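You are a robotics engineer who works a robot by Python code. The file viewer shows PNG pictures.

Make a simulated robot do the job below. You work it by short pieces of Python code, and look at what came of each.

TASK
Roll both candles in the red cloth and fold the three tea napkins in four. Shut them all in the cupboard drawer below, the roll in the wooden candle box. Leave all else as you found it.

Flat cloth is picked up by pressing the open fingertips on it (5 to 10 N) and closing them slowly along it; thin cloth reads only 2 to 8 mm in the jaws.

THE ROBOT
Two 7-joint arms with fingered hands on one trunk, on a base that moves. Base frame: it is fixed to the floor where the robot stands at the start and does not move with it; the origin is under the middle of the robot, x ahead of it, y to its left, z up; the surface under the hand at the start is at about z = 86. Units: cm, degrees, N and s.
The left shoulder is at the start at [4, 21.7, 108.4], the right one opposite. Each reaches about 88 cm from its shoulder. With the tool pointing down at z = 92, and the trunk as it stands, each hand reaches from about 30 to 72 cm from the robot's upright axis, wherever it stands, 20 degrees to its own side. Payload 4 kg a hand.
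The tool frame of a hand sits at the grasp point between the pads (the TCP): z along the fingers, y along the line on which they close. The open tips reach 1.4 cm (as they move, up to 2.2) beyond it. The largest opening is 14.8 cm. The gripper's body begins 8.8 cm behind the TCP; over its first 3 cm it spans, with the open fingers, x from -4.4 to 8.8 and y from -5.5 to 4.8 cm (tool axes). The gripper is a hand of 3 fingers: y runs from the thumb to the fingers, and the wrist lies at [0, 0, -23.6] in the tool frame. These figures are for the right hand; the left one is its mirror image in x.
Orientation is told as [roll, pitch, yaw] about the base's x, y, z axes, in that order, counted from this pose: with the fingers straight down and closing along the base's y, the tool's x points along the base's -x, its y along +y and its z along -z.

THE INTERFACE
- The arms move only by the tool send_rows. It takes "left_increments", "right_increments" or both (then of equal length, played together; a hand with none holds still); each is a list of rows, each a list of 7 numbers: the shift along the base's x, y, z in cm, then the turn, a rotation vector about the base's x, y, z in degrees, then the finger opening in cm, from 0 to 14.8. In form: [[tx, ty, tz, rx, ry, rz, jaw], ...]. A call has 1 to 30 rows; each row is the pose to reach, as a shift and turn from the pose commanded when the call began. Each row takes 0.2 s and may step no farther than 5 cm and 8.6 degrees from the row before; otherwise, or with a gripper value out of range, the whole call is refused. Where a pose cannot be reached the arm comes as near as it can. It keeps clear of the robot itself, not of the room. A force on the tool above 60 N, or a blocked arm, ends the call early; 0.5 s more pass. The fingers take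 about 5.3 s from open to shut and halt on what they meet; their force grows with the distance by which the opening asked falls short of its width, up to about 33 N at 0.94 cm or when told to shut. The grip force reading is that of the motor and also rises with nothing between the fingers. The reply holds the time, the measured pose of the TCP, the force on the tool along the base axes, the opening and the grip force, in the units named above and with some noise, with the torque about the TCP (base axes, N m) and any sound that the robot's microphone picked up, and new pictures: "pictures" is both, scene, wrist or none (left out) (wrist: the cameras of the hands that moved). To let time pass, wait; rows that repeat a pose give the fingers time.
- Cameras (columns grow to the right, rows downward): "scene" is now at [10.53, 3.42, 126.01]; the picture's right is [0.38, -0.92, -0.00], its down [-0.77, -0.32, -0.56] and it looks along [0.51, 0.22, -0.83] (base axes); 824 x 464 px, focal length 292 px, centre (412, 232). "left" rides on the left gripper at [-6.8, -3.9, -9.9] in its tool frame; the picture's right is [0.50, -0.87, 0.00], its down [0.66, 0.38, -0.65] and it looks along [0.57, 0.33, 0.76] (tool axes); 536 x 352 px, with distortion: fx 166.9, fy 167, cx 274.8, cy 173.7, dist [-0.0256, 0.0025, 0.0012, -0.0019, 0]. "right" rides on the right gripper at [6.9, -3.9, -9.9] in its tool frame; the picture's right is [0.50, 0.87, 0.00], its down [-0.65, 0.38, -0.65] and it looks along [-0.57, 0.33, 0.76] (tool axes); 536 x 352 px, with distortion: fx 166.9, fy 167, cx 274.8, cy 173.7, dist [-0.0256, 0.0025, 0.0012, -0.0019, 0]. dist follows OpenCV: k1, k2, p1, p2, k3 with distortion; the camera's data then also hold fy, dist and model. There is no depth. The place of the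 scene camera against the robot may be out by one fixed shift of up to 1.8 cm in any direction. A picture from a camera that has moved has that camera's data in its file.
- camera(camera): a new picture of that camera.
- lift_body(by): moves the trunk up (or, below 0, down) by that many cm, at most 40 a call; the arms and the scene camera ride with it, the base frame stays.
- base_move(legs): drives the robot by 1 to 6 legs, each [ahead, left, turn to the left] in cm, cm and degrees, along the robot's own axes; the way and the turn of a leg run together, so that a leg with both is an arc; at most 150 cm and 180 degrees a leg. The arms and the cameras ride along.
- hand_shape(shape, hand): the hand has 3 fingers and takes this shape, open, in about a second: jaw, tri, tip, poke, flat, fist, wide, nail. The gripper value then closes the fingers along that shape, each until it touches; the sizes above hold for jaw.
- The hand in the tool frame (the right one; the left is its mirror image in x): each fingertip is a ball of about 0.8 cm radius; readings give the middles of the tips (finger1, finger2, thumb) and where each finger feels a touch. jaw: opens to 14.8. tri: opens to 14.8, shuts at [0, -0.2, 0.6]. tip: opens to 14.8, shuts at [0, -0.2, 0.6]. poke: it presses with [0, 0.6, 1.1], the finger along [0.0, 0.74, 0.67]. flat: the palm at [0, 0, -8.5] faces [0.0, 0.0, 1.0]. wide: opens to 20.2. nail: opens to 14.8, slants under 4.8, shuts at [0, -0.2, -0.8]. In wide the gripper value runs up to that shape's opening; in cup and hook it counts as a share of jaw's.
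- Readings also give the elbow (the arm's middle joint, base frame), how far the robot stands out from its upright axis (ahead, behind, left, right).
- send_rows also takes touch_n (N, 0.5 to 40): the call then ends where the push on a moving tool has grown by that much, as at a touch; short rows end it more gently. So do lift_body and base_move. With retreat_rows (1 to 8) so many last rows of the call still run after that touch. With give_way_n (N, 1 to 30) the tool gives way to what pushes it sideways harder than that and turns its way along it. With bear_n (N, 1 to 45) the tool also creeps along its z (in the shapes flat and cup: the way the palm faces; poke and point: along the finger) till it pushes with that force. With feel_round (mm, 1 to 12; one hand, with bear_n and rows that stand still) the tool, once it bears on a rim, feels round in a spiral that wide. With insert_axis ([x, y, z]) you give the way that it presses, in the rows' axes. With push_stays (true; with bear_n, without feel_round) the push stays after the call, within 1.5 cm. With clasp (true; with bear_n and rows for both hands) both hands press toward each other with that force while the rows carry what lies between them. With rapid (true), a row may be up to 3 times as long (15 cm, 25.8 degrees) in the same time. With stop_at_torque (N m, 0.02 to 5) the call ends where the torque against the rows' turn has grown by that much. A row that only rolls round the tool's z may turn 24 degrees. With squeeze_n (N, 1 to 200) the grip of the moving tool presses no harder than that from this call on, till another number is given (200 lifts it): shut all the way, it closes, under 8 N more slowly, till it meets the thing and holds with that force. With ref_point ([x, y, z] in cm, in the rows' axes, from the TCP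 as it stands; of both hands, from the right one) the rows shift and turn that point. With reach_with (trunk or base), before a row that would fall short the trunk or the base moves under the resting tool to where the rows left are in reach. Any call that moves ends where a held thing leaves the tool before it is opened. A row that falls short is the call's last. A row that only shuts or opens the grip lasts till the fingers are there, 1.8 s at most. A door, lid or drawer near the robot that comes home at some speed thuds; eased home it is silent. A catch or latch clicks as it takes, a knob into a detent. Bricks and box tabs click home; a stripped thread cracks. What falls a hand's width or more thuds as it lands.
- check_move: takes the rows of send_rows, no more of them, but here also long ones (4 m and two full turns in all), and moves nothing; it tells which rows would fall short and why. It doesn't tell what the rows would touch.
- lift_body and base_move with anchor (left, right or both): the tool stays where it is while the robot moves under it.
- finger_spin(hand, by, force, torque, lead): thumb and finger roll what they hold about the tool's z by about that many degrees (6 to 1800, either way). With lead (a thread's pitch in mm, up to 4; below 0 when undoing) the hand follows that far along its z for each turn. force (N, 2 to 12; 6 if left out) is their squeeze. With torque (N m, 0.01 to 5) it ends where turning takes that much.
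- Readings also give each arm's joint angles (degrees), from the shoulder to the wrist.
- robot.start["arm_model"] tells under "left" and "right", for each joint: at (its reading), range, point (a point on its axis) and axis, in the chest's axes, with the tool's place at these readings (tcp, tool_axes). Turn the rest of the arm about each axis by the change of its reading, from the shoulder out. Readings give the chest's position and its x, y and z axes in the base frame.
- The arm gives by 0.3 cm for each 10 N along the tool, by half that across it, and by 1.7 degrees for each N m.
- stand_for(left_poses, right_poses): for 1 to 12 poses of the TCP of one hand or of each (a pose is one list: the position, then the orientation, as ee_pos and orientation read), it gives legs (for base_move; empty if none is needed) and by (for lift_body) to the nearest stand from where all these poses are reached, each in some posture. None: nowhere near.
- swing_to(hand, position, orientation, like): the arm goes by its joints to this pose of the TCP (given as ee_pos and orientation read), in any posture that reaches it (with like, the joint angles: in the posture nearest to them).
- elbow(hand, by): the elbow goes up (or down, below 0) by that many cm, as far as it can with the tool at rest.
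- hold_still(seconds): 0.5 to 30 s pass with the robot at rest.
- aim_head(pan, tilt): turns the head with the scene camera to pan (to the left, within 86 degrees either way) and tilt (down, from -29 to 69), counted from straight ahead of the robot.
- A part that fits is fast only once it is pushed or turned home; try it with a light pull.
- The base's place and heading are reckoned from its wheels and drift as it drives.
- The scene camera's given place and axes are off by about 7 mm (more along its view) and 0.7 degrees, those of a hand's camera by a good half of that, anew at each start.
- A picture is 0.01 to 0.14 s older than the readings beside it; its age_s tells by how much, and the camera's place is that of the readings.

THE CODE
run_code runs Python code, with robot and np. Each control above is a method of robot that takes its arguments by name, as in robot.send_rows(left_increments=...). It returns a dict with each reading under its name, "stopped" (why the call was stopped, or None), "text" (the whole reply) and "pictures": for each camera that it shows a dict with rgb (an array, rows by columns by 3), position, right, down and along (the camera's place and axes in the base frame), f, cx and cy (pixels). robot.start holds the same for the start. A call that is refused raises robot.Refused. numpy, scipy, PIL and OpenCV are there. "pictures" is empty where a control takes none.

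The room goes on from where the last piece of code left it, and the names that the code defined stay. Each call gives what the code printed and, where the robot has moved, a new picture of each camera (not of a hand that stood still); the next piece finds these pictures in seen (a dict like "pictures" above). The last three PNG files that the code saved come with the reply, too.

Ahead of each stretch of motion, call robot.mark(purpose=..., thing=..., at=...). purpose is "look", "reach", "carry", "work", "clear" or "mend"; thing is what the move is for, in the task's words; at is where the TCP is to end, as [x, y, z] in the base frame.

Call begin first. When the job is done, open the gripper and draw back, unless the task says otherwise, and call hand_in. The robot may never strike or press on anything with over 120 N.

Request:
begin()

```text
The code runs in /workdir/runs/start0.
time_s: 0.0
left_ee_pos: [39.4, 45.14, 94.31]
left_orientation: [0.0, 0.1, -0.1]
left_ft_force: [0.0, 0.0, 0.0]
left_wrist_torque: [0.0, 0.0, 0.0]
left_width: 14.78
left_gripper_force: 0.1
left_shape: jaw
left_fingertips: [[-7.15, 4.1, 0.62], [7.01, 4.04, 0.62], [-0.03, -8.14, 0.56]]
left_joint angles: [99.2, -11.4, 82.2, 108.3, -61.3, -118.5, 31.9]
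left_elbow: [39.9, 17.3, 114.6]
right_ee_pos: [44.92, 5.33, 93.48]
right_orientation: [0.1, 0.2, -0.1]
right_ft_force: [0.0, 0.0, 0.0]
right_wrist_torque: [0.0, 0.0, 0.0]
right_width: 14.78
right_gripper_force: 0.1
right_shape: jaw
right_fingertips: [[7.14, 4.04, 0.64], [-7.1, 4.13, 0.64], [0.03, -8.2, 0.6]]
right_joint angles: [101.2, 5.7, -88.2, 92.1, -115.9, 112.8, 139.9]
right_elbow: [39.9, -22.3, 115.6]
trunk travel left (down, up): [-25.4, 25.2]
robot x, y, heading: [-0.05, 0.07, 0.0]
stands out: [53.0, 28.0, 51.0, 28.0]
chest position: [0.53, 0.1, 108.31]
chest axes: [[1.0, 0.0, -0.0049], [0.0, 1.0, -0.0009], [0.0049, 0.0009, 1.0]]
head pan, tilt: [22.6, 55.9]
at 0 s; pictures: scene, right, left
```

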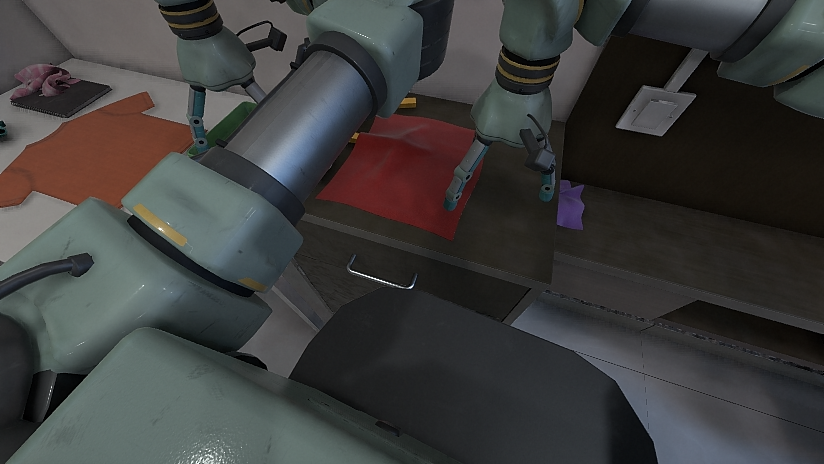

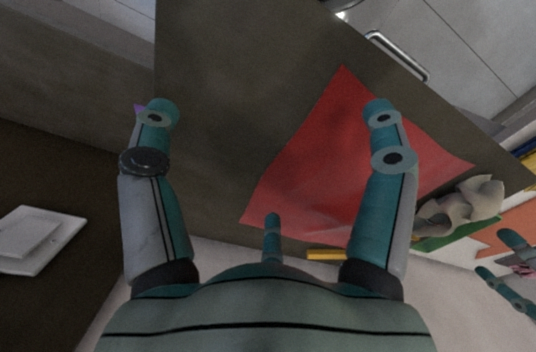

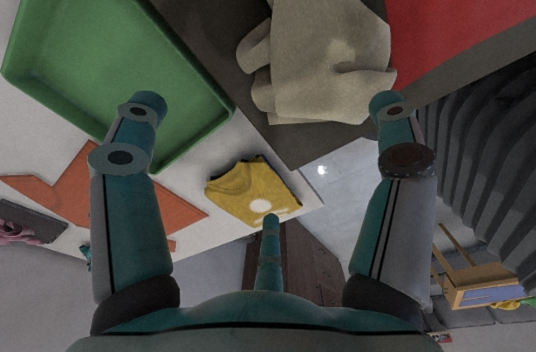

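```python
import cv2, json
from PIL import Image
from scipy.spatial.transform import Rotation as R
S=robot.start
print(S.keys())
print(S['arm_model'])
for k,p in S['pictures'].items():
    print(k,{a:b for a,b in p.items() if a!='rgb'})
def save(img,name,s=2,box=None,gain=1.0,gamma=1.0):
    a=img['rgb'] if isinstance(img,dict) else img
    if box: a=a[box[1]:box[3],box[0]:box[2]]
    a=(np.clip((a/255.)**gamma*gain,0,1)*255).astype(np.uint8)
    a=cv2.resize(a,None,fx=s,fy=s,interpolation=cv2.INTER_CUBIC)
    Image.fromarray(a).save(name)
save(S['pictures']['scene'],'s.png',2,gamma=0.65)
save(S['pictures']['left'],'l.png',2.5,gamma=0.7)
save(S['pictures']['right'],'r.png',2.5,gamma=0.7)
```

```text
dict_keys(['stopped', 'text', 'time_s', 'left_ee_pos', 'left_orientation', 'left_ft_force', 'left_wrist_torque', 'left_width', 'left_gripper_force', 'left_shape', 'left_fingertips', 'left_joint angles', 'left_elbow', 'right_ee_pos', 'right_orientation', 'right_ft_force', 'right_wrist_torque', 'right_width', 'right_gripper_force', 'right_shape', 'right_fingertips', 'right_joint angles', 'right_elbow', 'trunk travel left (down, up)', 'robot x, y, heading', 'stands out', 'chest position', 'chest axes', 'head pan, tilt', 'pictures', 'arm_model'])
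{'left': {'at': [99.16, -11.42, 82.18, 108.34, -61.34, -118.54, 31.85], 'range': [[-66.0, 170.0], [-23.0, 147.0], [-147.0, 147.0], [2.0, 144.0], [-164.0, 164.0], [-164.0, 164.0], [-172.0, 172.0]], 'point': [[3.47, 14.54, 0.11], [3.47, 21.55, 0.12], [14.07, 19.38, 1.88], [39.3, 17.24, 6.49], [40.96, 26.34, 8.07], [38.28, 44.92, 10.12], [38.33, 44.93, 4.62]], 'axis': [[0.0, -1.0, -0.0009], [-0.1641, -0.0009, 0.9865], [-0.9669, 0.1981, -0.1606], [-0.1891, -0.1344, 0.9727], [0.1418, -0.9839, -0.1083], [0.7307, -0.4587, 0.5057], [-0.0085, -0.0015, 1.0]], 'slides': [False, False, False, False, False, False, False], 'tcp': [38.48, 44.96, -13.45], 'tool_axes': [[-1.0, 0.0013, -0.0085], [0.0012, 1.0, 0.0015], [0.0085, 0.0015, -1.0]]}, 'right': {'at': [101.16, 5.75, -88.21, 92.14, -115.88, 112.83, 139.92], 'range': [[-66.0, 170.0], [-23.0, 147.0], [-147.0, 147.0], [2.0, 144.0], [-164.0, 164.0], [-164.0, 164.0], [-172.0, 172.0]], 'point': [[3.47, -14.74, 0.09], [3.47, -21.76, 0.08], [14.16, -22.86, 2.24], [39.37, -22.43, 7.44], [42.8, -13.76, 8.43], [43.85, 5.09, 9.26], [43.88, 5.1, 3.76]], 'axis': [[0.0, -1.0, -0.0009], [0.1983, 0.0009, -0.9801], [0.9752, -0.1003, 0.1972], [-0.2013, -0.0321, 0.979], [0.0554, 0.9975, 0.0441], [-0.6582, 0.5602, -0.503], [0.0068, 0.003, -1.0]], 'slides': [False, False, False, False, False, False, False], 'tcp': [44.01, 5.16, -14.31], 'tool_axes': [[-1.0, 0.0018, -0.0068], [0.0017, 1.0, 0.003], [0.0068, 0.003, -1.0]]}}
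scene {'position': array([ 10.53,   3.42, 126.01]), 'right': array([ 0.3849, -0.9229, -0.001 ]), 'down': array([-0.7668, -0.3192, -0.5568]), 'along': array([ 0.5136,  0.2151, -0.8306]), 'f': 292.0, 'cx': 412.0, 'cy': 232.0, 'age_s': 0.041}
right {'position': array([ 38.08,   1.37, 103.36]), 'right': array([-0.4985,  0.8669,  0.0017]), 'down': array([0.6571, 0.3766, 0.6529]), 'along': array([ 0.5654,  0.3265, -0.7574]), 'f': 166.9, 'cx': 274.8, 'cy': 173.7, 'fy': 167.0, 'dist': array([-0.0256,  0.0025,  0.0012, -0.0019,  0.    ]), 'model': 'radial', 'age_s': 0.036}
left {'position': array([ 46.32,  41.3 , 104.2 ]), 'right': array([-5.010e-01, -8.655e-01,  7.000e-04]), 'down': array([-0.6548,  0.3796,  0.6536]), 'along': array([-0.566 ,  0.3269, -0.7569]), 'f': 166.9, 'cx': 274.8, 'cy': 173.7, 'fy': 167.0, 'dist': array([-0.0256,  0.0025,  0.0012, -0.0019,  0.    ]), 'model': 'radial', 'age_s': 0.04}
at 0 s; pictures: s.png, l.png, r.png
```

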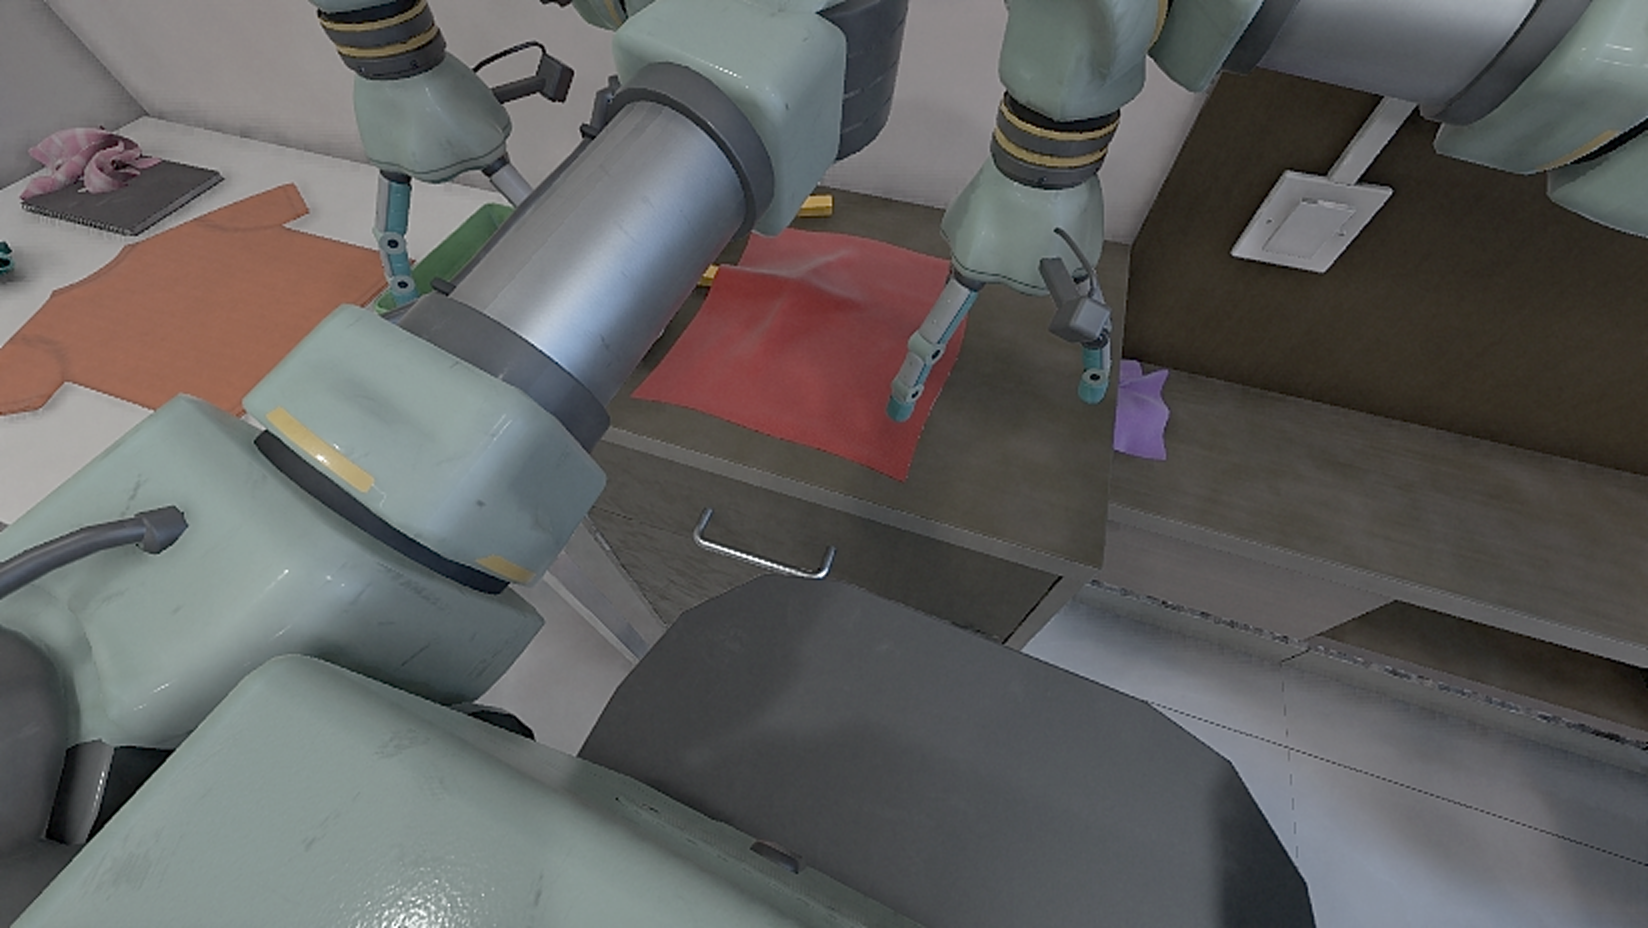

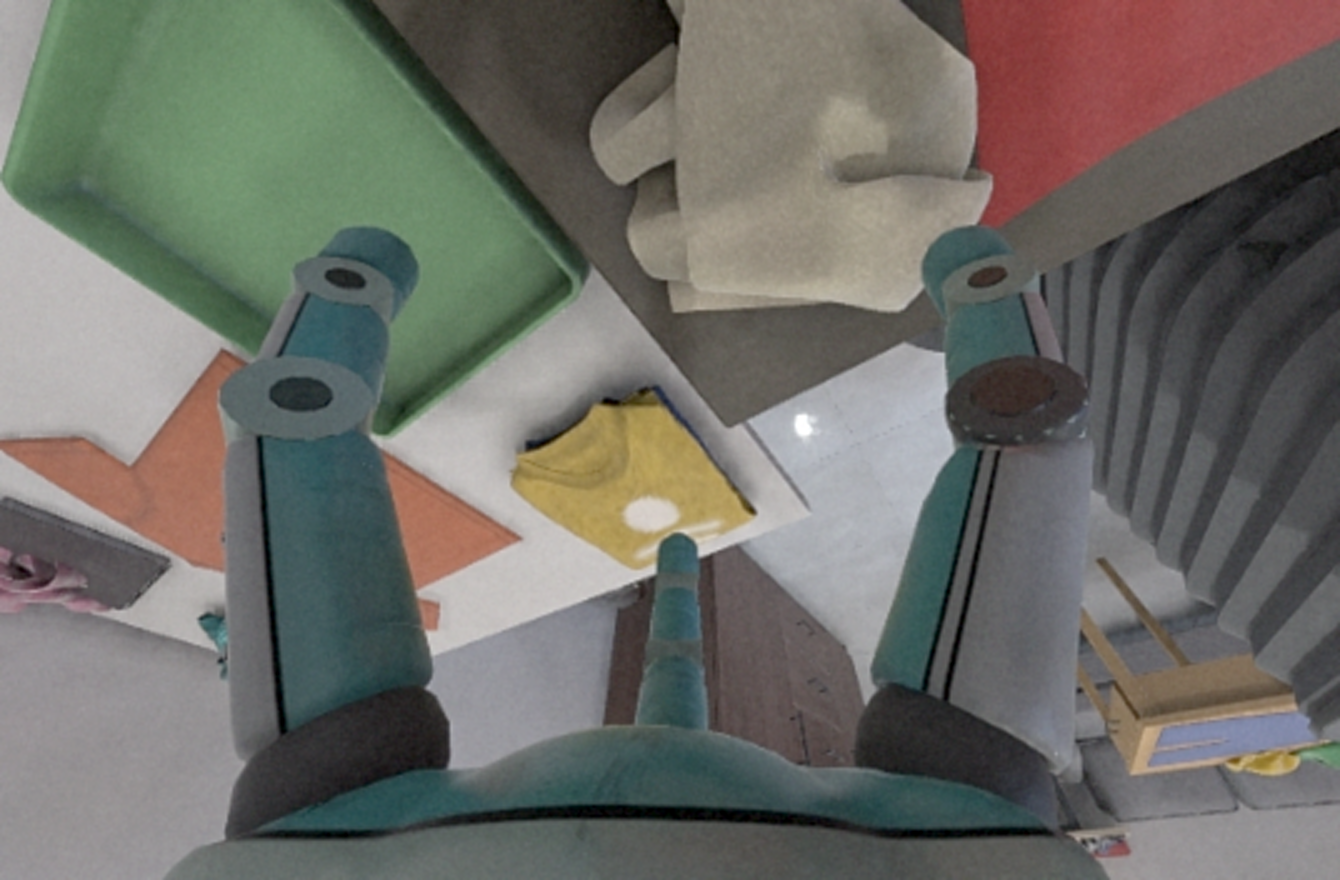

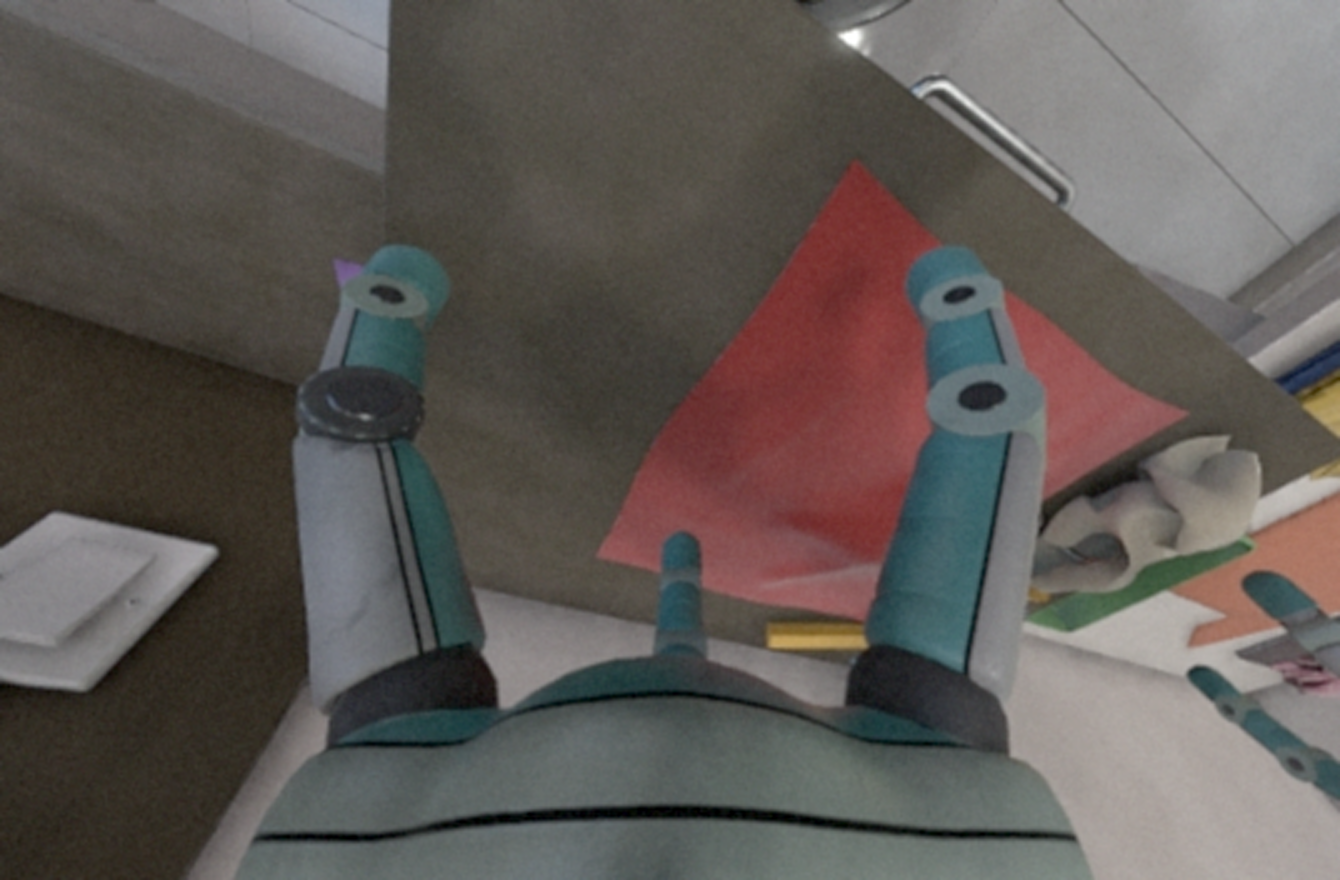

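```python
def proj(c,P):
    P=np.asarray(P,float); d=P-c['position']
    x=d@c['right']; y=d@c['down']; z=d@c['along']
    z=np.where(z<1e-3,np.nan,z)
    x=x/z; y=y/z
    if 'dist' in c:
        k1,k2,p1,p2,k3=c['dist']; r2=x*x+y*y
        f=1+k1*r2+k2*r2*r2+k3*r2**3
        x,y=x*f+2*p1*x*y+p2*(r2+2*x*x), y*f+p1*(r2+2*y*y)+2*p2*x*y
    return np.stack([c['f']*x+c['cx'],c.get('fy',c['f'])*y+c['cy']],-1)
def ray(c,u,v):
    K=np.array([[c['f'],0,c['cx']],[0,c.get('fy',c['f']),c['cy']],[0,0,1]])
    if 'dist' in c:
        p=cv2.undistortPointsIter(np.array([[[u,v]]],float),K,np.array(c['dist']),None,None,(3,100,1e-9))[0,0]
    else: p=[(u-c['cx'])/c['f'],(v-c['cy'])/c['f']]
    d=c['right']*p[0]+c['down']*p[1]+c['along']
    return d/np.linalg.norm(d)
def hit(c,u,v,z=86.0,ax=2):
    d=ray(c,u,v); t=(z-c['position'][ax])/d[ax]
    return np.round(c['position']+t*d,2)
def tri(*obs):
    A=np.zeros((3,3)); b=np.zeros(3)
    for c,u,v in obs:
        d=ray(c,u,v); M=np.eye(3)-np.outer(d,d); A+=M; b+=M@c['position']
    p=np.linalg.solve(A,b)
    res=[np.linalg.norm(np.cross(ray(c,u,v),p-c['position'])) for c,u,v in obs]
    return np.round(p,2),np.round(res,2)
def top(c,name=None,z=86.0,xr=(20,85),yr=(-15,65),s=14,gamma=0.7,grid=5,gain=1.0):
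    xs=np.arange(xr[1],xr[0],-1/s); ys=np.arange(yr[1],yr[0],-1/s)
    X,Y=np.meshgrid(xs,ys,indexing='ij')
    uv=proj(c,np.stack([X,Y,np.full_like(X,z)],-1))
    uv=np.nan_to_num(uv,nan=-100).astype(np.float32)
    a=cv2.remap(c['rgb'],uv[...,0],uv[...,1],cv2.INTER_CUBIC)
    a=(np.clip((a/255.)**gamma*gain,0,1)*255).astype(np.uint8)
    if grid:
        o=a.copy()
        for x in range(int(np.ceil(xr[0]/grid)*grid),int(xr[1])+1,grid):
            r=int(round((xr[1]-x)*s)); cv2.line(o,(0,r),(o.shape[1],r),(255,255,255),1)
        for y in range(int(np.ceil(yr[0]/grid)*grid),int(yr[1])+1,grid):
            q=int(round((yr[1]-y)*s)); cv2.line(o,(q,0),(q,o.shape[0]),(255,255,255),1)
        a=cv2.addWeighted(a,0.75,o,0.25,0)
        for x in range(int(np.ceil(xr[0]/grid)*grid),int(xr[1])+1,grid):
            r=int(round((xr[1]-x)*s)); cv2.putText(a,str(x),(2,r-2),0,0.45,(0,255,255),1)
        for y in range(int(np.ceil(yr[0]/grid)*grid),int(yr[1])+1,grid):
            q=int(round((yr[1]-y)*s)); cv2.putText(a,str(y),(q+2,12),0,0.45,(255,255,0),1)
    if name: Image.fromarray(a).save(name)
    return a
P0=S['pictures']
top(P0['scene'],'s.png'); top(P0['left'],'l.png'); top(P0['right'],'r.png');
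```

```text
at 0 s; pictures: s.png, l.png, r.png
```

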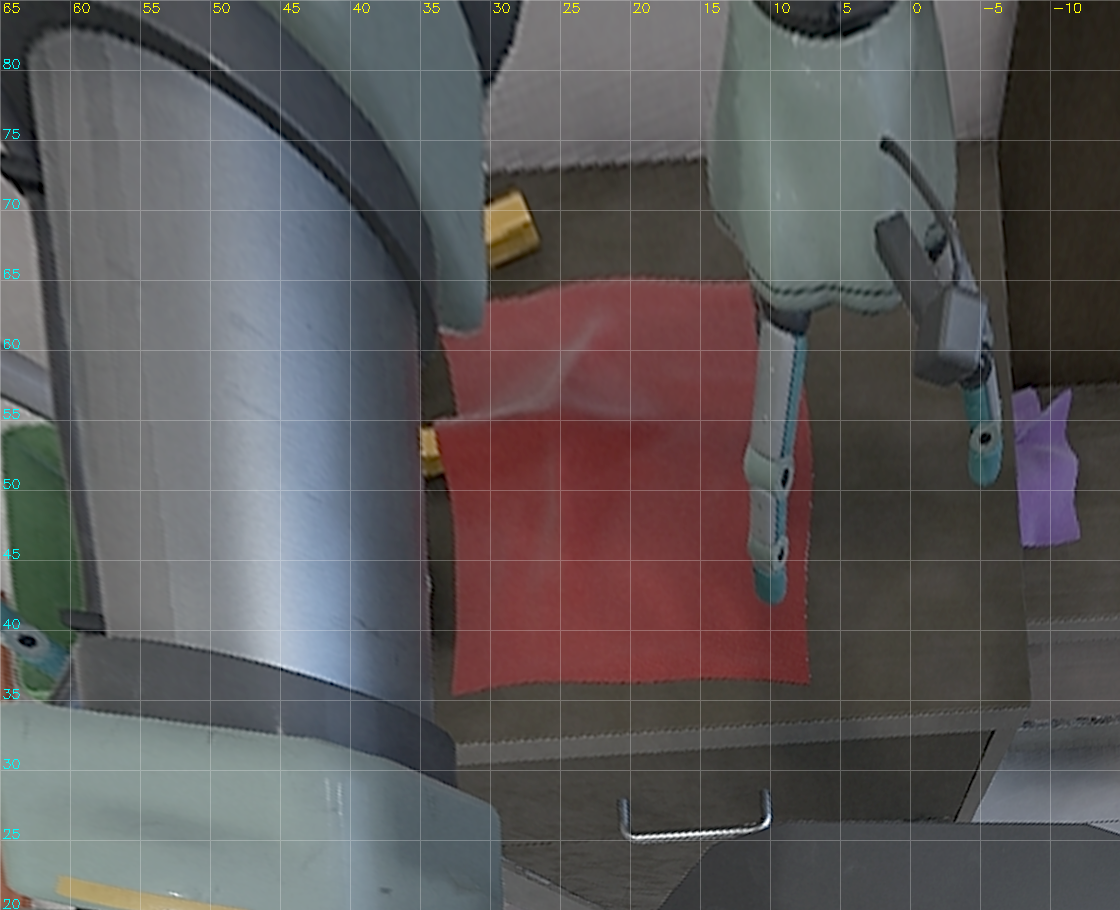

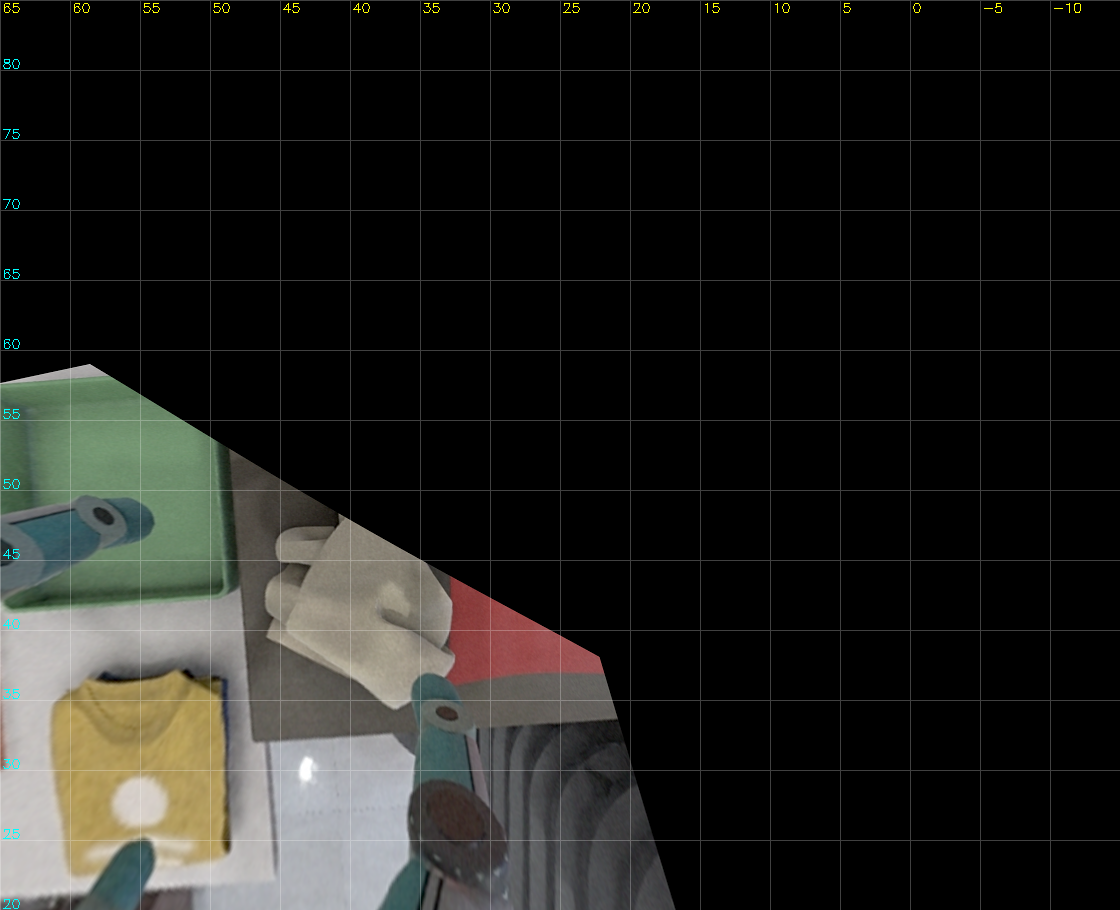

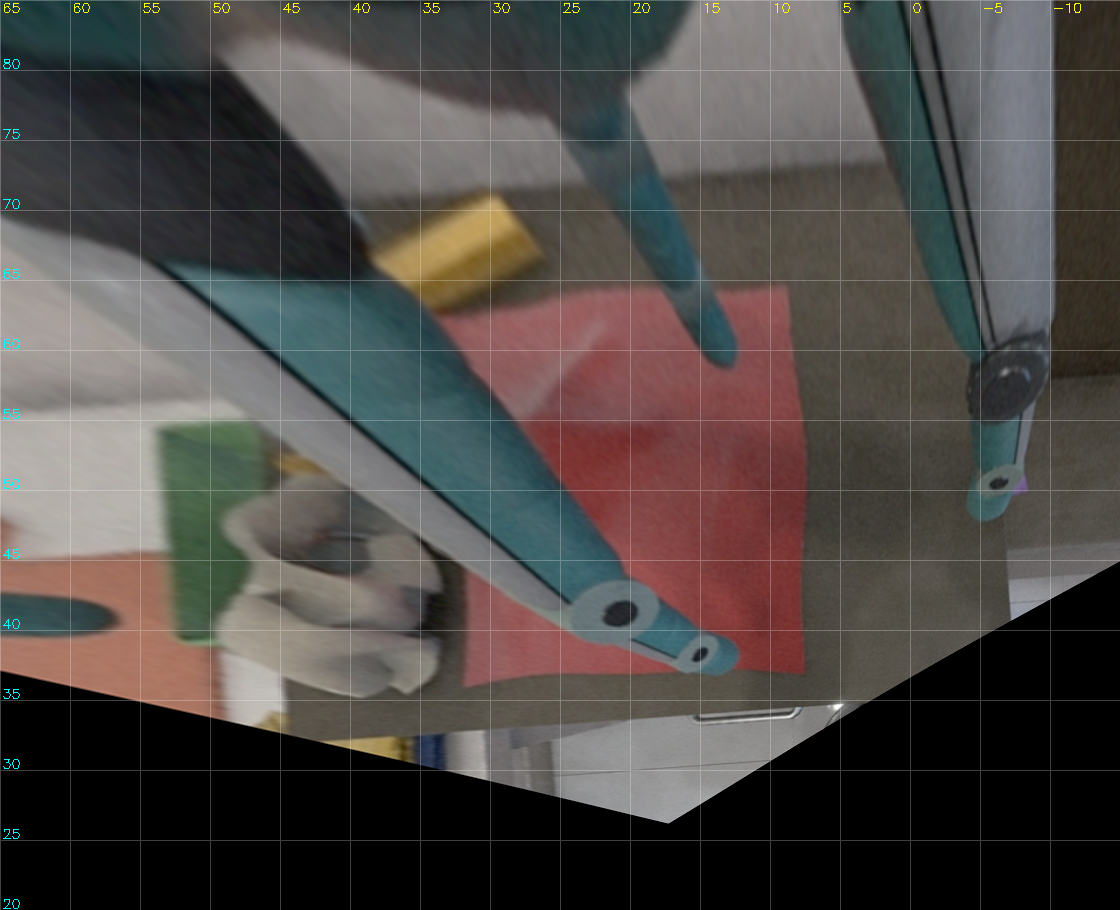

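```python
def snap(cam,n=4):
    ps=[robot.camera(camera=cam)['pictures'][cam] for i in range(n)]
    c=dict(ps[-1]); c['rgb']=np.mean([p['rgb'].astype(float) for p in ps],0).astype(np.uint8)
    return c
A={k:snap(k,6) for k in ['scene','left','right']}
save(A['left'],'l.png',6,box=(210,0,420,150),gamma=0.8)
save(A['right'],'r.png',9,box=(390,140,536,280),gamma=0.8)
save(A['scene'],'s.png',6,box=(0,40,220,230),gamma=0.8)
print([m for m in dir(robot) if not m.startswith('_')])
```

```text
['Refused', 'start']
at 0 s; pictures: l.png, r.png, s.png
```

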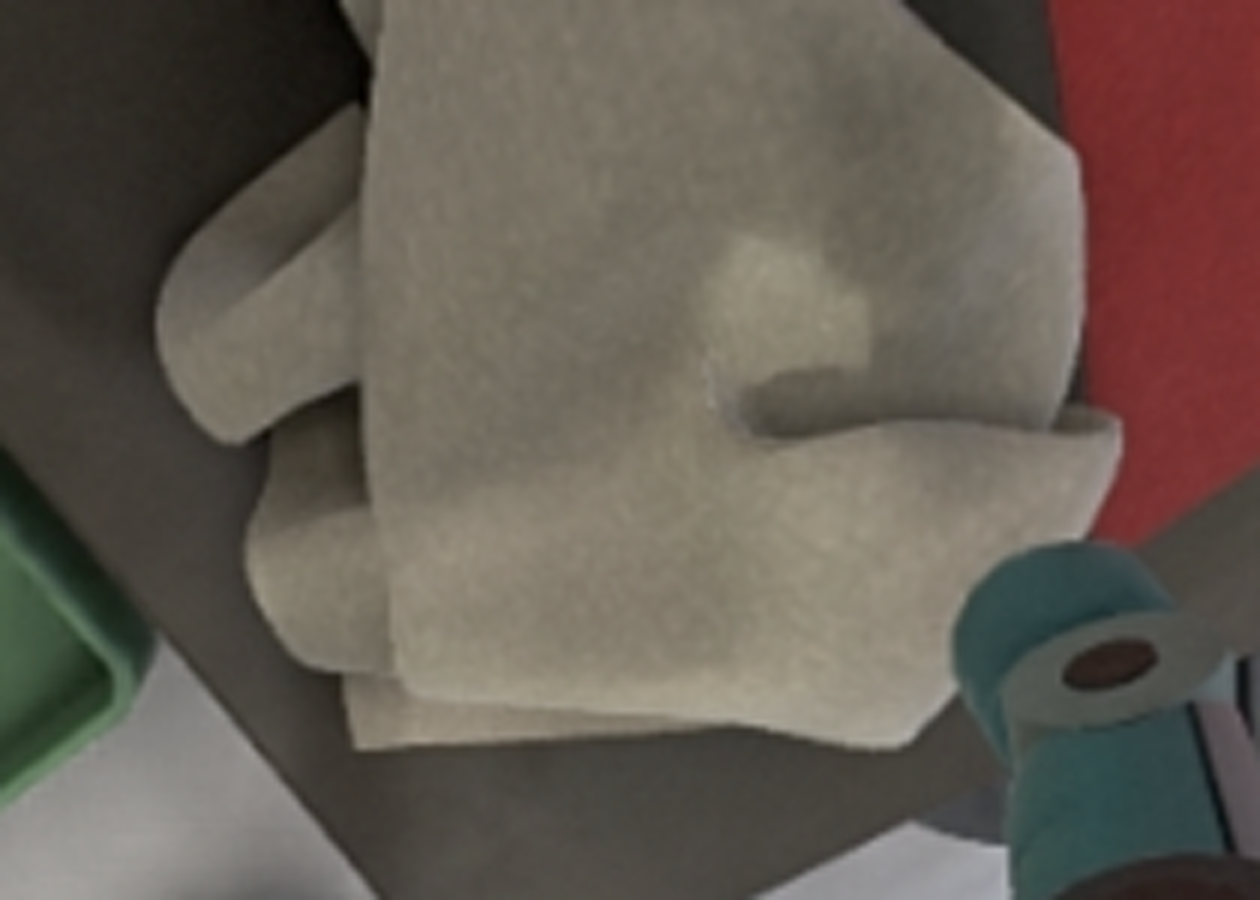

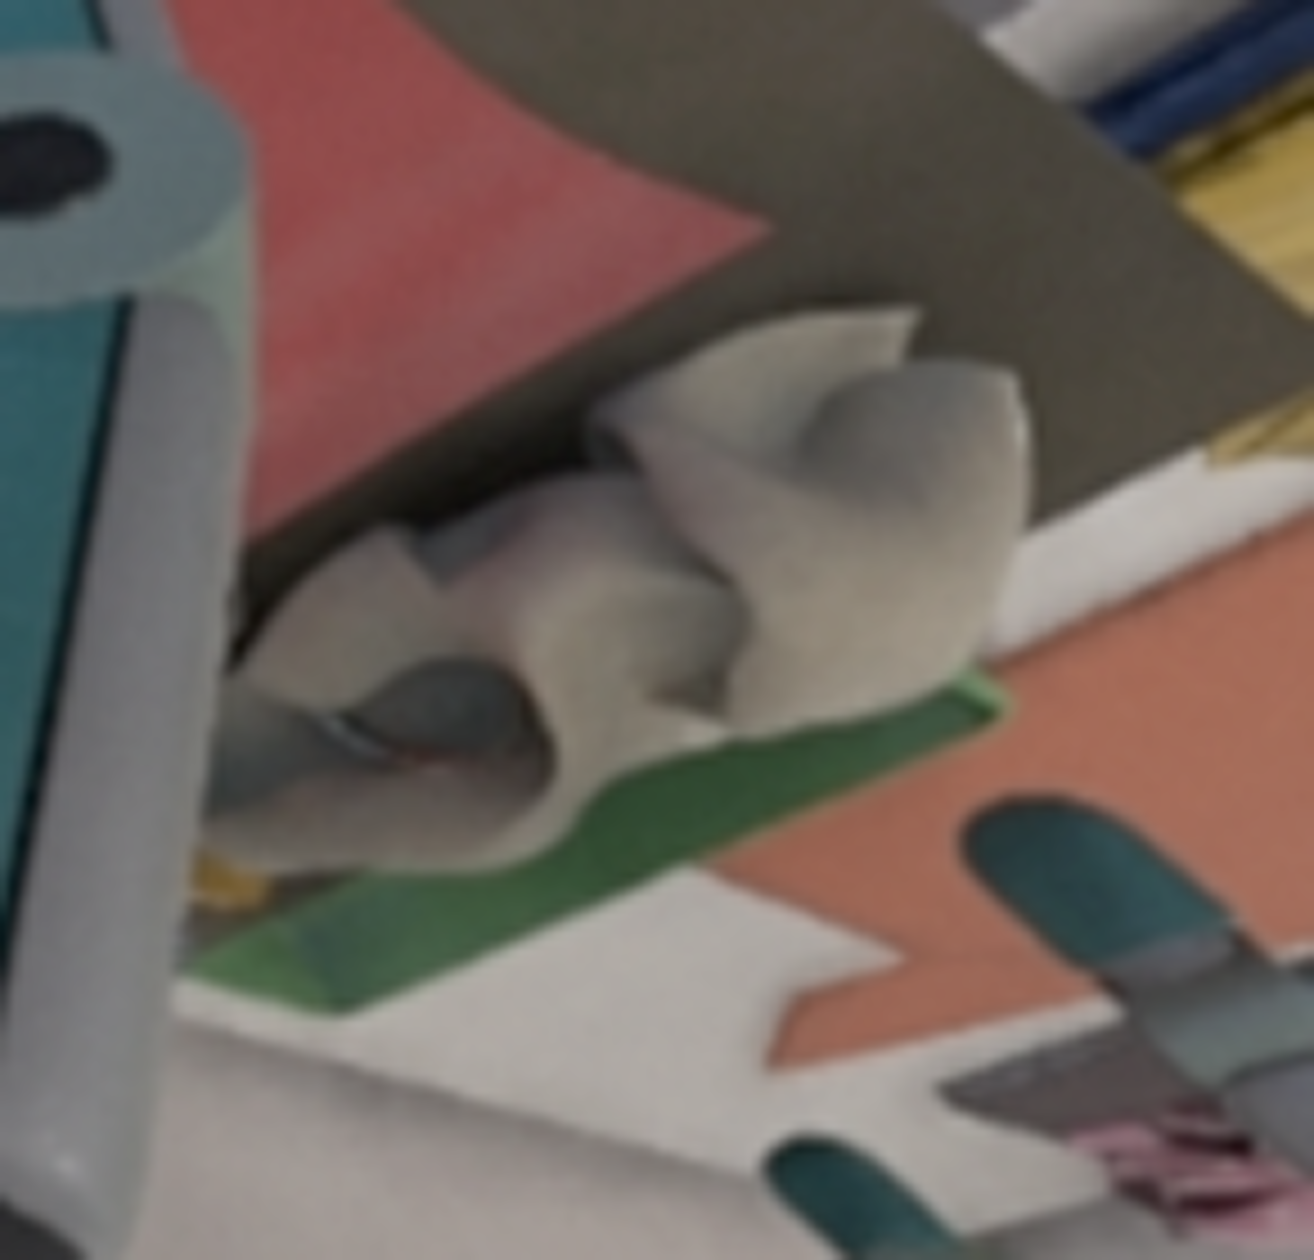

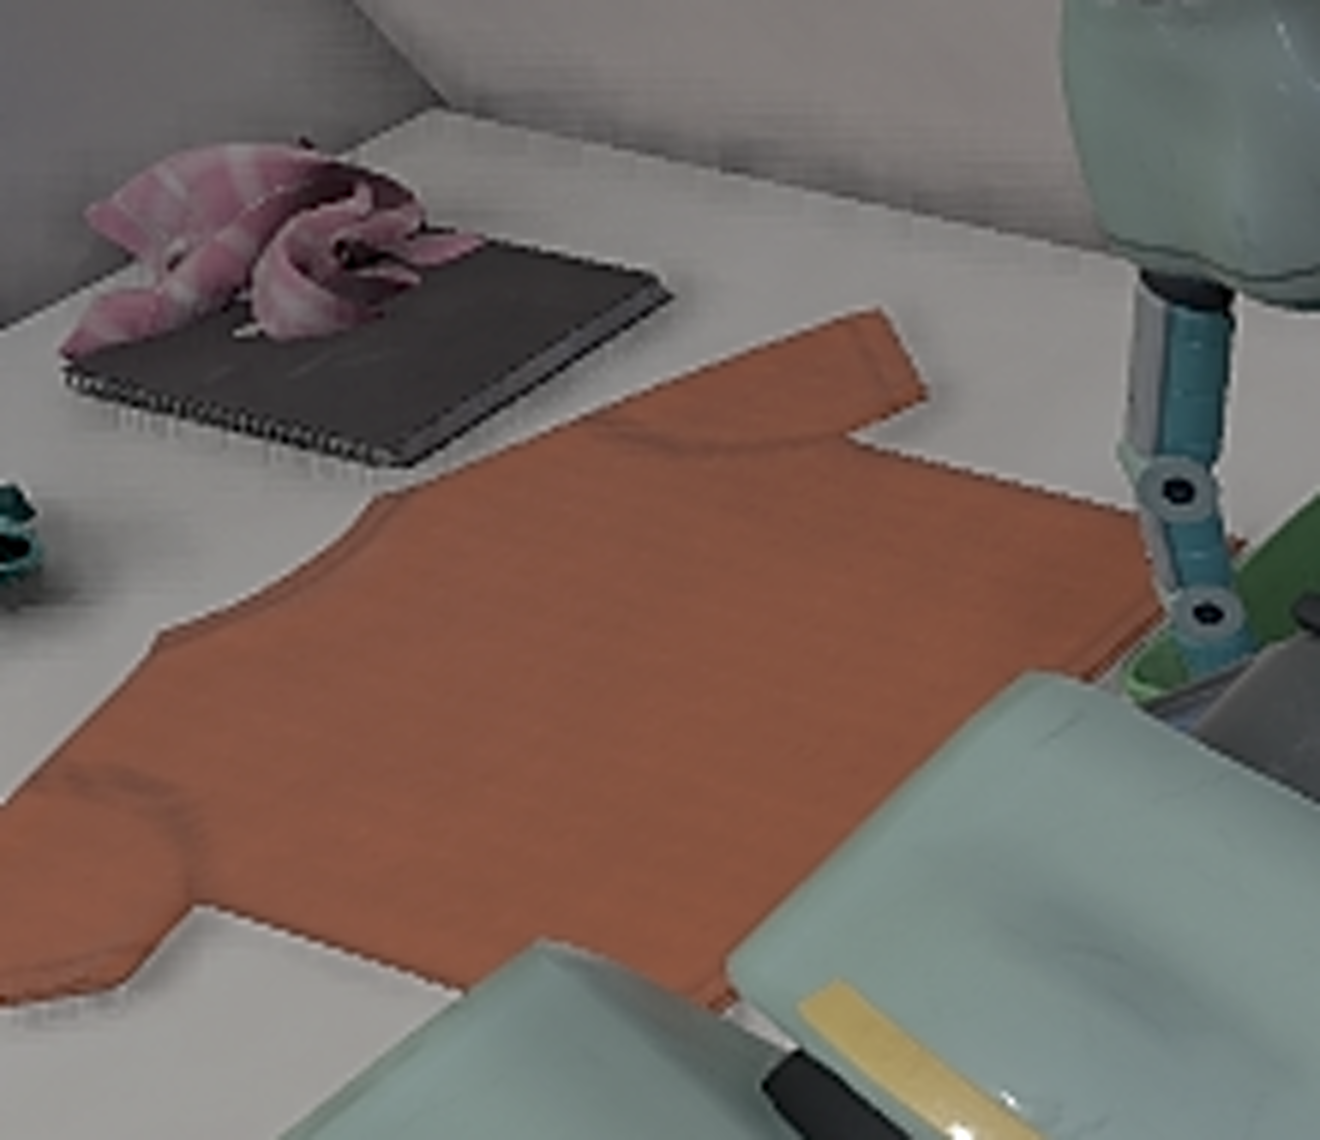

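```python
AM=S['arm_model']
R0=np.diag([-1.,1,-1])
def ori2R(o): return R.from_euler('xyz',o,degrees=True).as_matrix()@R0
def R2ori(M): return R.from_matrix(M@R0.T).as_euler('xyz',degrees=True)
def fk(h,q,chest,cax=np.eye(3)):
    m=AM[h]; Rr=np.eye(3); t=np.zeros(3); pts=[]; axs=[]
    for i in range(7):
        p=np.array(m['point'][i]); a=np.array(m['axis'][i]); a=a/np.linalg.norm(a)
        pts.append(Rr@p+t); axs.append(Rr@a)
        Ri=R.from_rotvec(a*np.radians(q[i]-m['at'][i])).as_matrix()
        t=Rr@(p-Ri@p)+t; Rr=Rr@Ri
    tcp=Rr@np.array(m['tcp'])+t; T=Rr@np.array(m['tool_axes']).T
    C=np.array(cax).T
    return C@tcp+chest, C@T, (C@np.array(pts).T).T+chest, (C@np.array(axs).T).T
for h in ['left','right']:
    p,T,pts,_=fk(h,S[h+'_joint angles'],np.array(S['chest position']),S['chest axes']); print(p,R2ori(T)); print(pts.round(1))
from scipy.optimize import least_squares
def ik(h,pos,M,chest,q0,cax=np.eye(3),w=0.003,margin=3):
    rg=np.array(AM[h]['range']); lo=rg[:,0]+margin; hi=rg[:,1]-margin
    q0=np.array(q0,float)
    def f(q):
        p,T,_,_=fk(h,q,chest,cax)
        return np.r_[p-pos,R.from_matrix(T@M.T).as_rotvec()*30,w*(q-q0)]
    r=least_squares(f,np.clip(q0,lo+.01,hi-.01),bounds=(lo,hi))
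    return r.x,np.linalg.norm(r.fun[:6])
rng=np.random.default_rng(0)
def allik(h,pos,M,chest,n=20,cax=np.eye(3)):
    rg=np.array(AM[h]['range']); out=[]
    for i in range(n):
        q,e=ik(h,np.array(pos,float),M,np.array(chest,float),rng.uniform(rg[:,0],rg[:,1]),cax,w=0.0005)
        if e<0.1: out.append((q.round(0),fk(h,q,np.array(chest,float),cax)[2][3].round(0)))
    return out
for o in allik('left',[45,38,90],ori2R([0,0,0]),[0.5,20,128]): print(o)
print(robot.check_move(left_increments=[[0,0,10,0,0,0,14.8]])['text'])
```

```text
[38.9866568  45.07020892 94.64753952] [ 0.05399319 -0.29469724 -0.02828803]
[[  4.   14.6 108.4]
 [  4.   21.7 108.4]
 [ 14.6  19.5 110.1]
 [ 39.9  17.4 114.6]
 [ 41.5  26.5 116.2]
 [ 38.9  45.  118.2]
 [ 38.9  45.1 112.7]]
[44.48985758  5.29075193 93.81245209] [ 0.14687561 -0.18529856 -0.05475429]
[[  4.  -14.6 108.4]
 [  4.  -21.7 108.4]
 [ 14.7 -22.7 110.5]
 [ 39.9 -22.3 115.6]
 [ 43.4 -13.6 116.6]
 [ 44.4   5.2 117.4]
 [ 44.4   5.2 111.9]]
(array([  55.,   37.,  -68.,  107., -157.,  119.,  -68.]), array([ 30.,  61., 112.]))
(array([  65.,   39.,  -82.,  107., -145.,  106.,  -57.]), array([ 31.,  62., 116.]))
(array([ 102.,   27., -140.,  107., -104.,   52.,  -28.]), array([ 37.,  56., 133.]))
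(array([  44.,   32.,  -50.,  107.,  109., -140., -160.]), array([ 28.,  59., 106.]))
every row is in reach
left fingertips at the last pose, as now bent (base frame): [[46.4, 49.1, 103.9], [32.2, 49.1, 103.9], [39.3, 36.8, 103.9]]
at 0 s; pictures: scene
```

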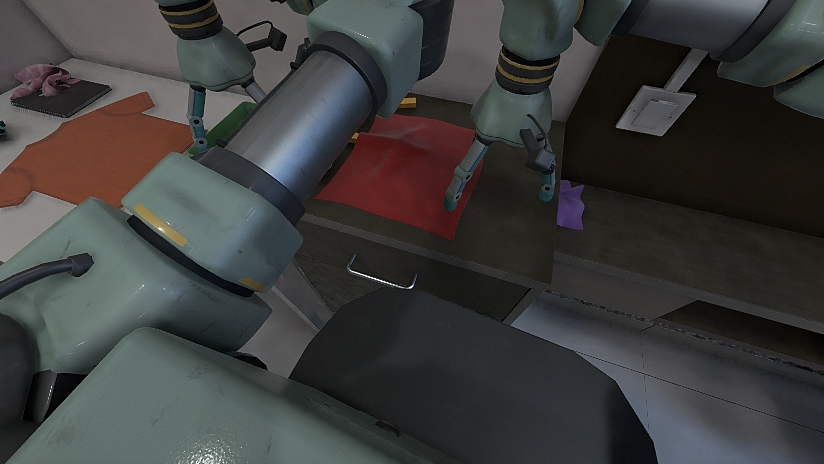

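```python
print(tri((A['left'],52,186),(A['scene'],141.3,112.8)))
print(tri((A['left'],89,140),(A['scene'],207,130)))
zt=tri((A['left'],52,186),(A['scene'],141.3,112.8))[0][2]
print('table corner',hit(A['left'],323,205,zt),hit(A['left'],299,170,zt),hit(A['left'],180,258,zt))
# cloth corners
print(tri((A['right'],857/2.5,158/2.5),(A['scene'],906/2,481/2)))
print(tri((A['right'],1188/2.5,413/2.5),(A['scene'],633/2,398/2)))
# handle
print(tri((A['right'],932/2.5,82/2.5),(A['scene'],823/2,576/2)))
print(tri((A['right'],1066/2.5,192/2.5),(A['scene'],697/2,538/2)))
save(A['scene'],'s.png',5,box=(260,200,580,380),gamma=0.5)
save(A['right'],'r.png',6,box=(310,0,536,200),gamma=0.8)
save(A['left'],'l.png',5,box=(250,90,536,352),gamma=0.7)
```

```text
(array([ 49.35, 102.65,  76.16]), array([0.07, 0.07]))
(array([50.81, 80.22, 75.97]), array([0.03, 0.03]))
table corner [ 9.41 47.81 76.16] [23.63 48.31 76.16] [  5.83 108.47  76.16]
(array([36.7 ,  7.39, 85.68]), array([0.37, 0.37]))
(array([35.84, 32.88, 85.31]), array([0.14, 0.14]))
(array([31.07, 12.52, 73.95]), array([0.49, 0.49]))
(array([30.14, 25.56, 72.98]), array([0.05, 0.05]))
at 0 s; pictures: s.png, r.png, l.png
```

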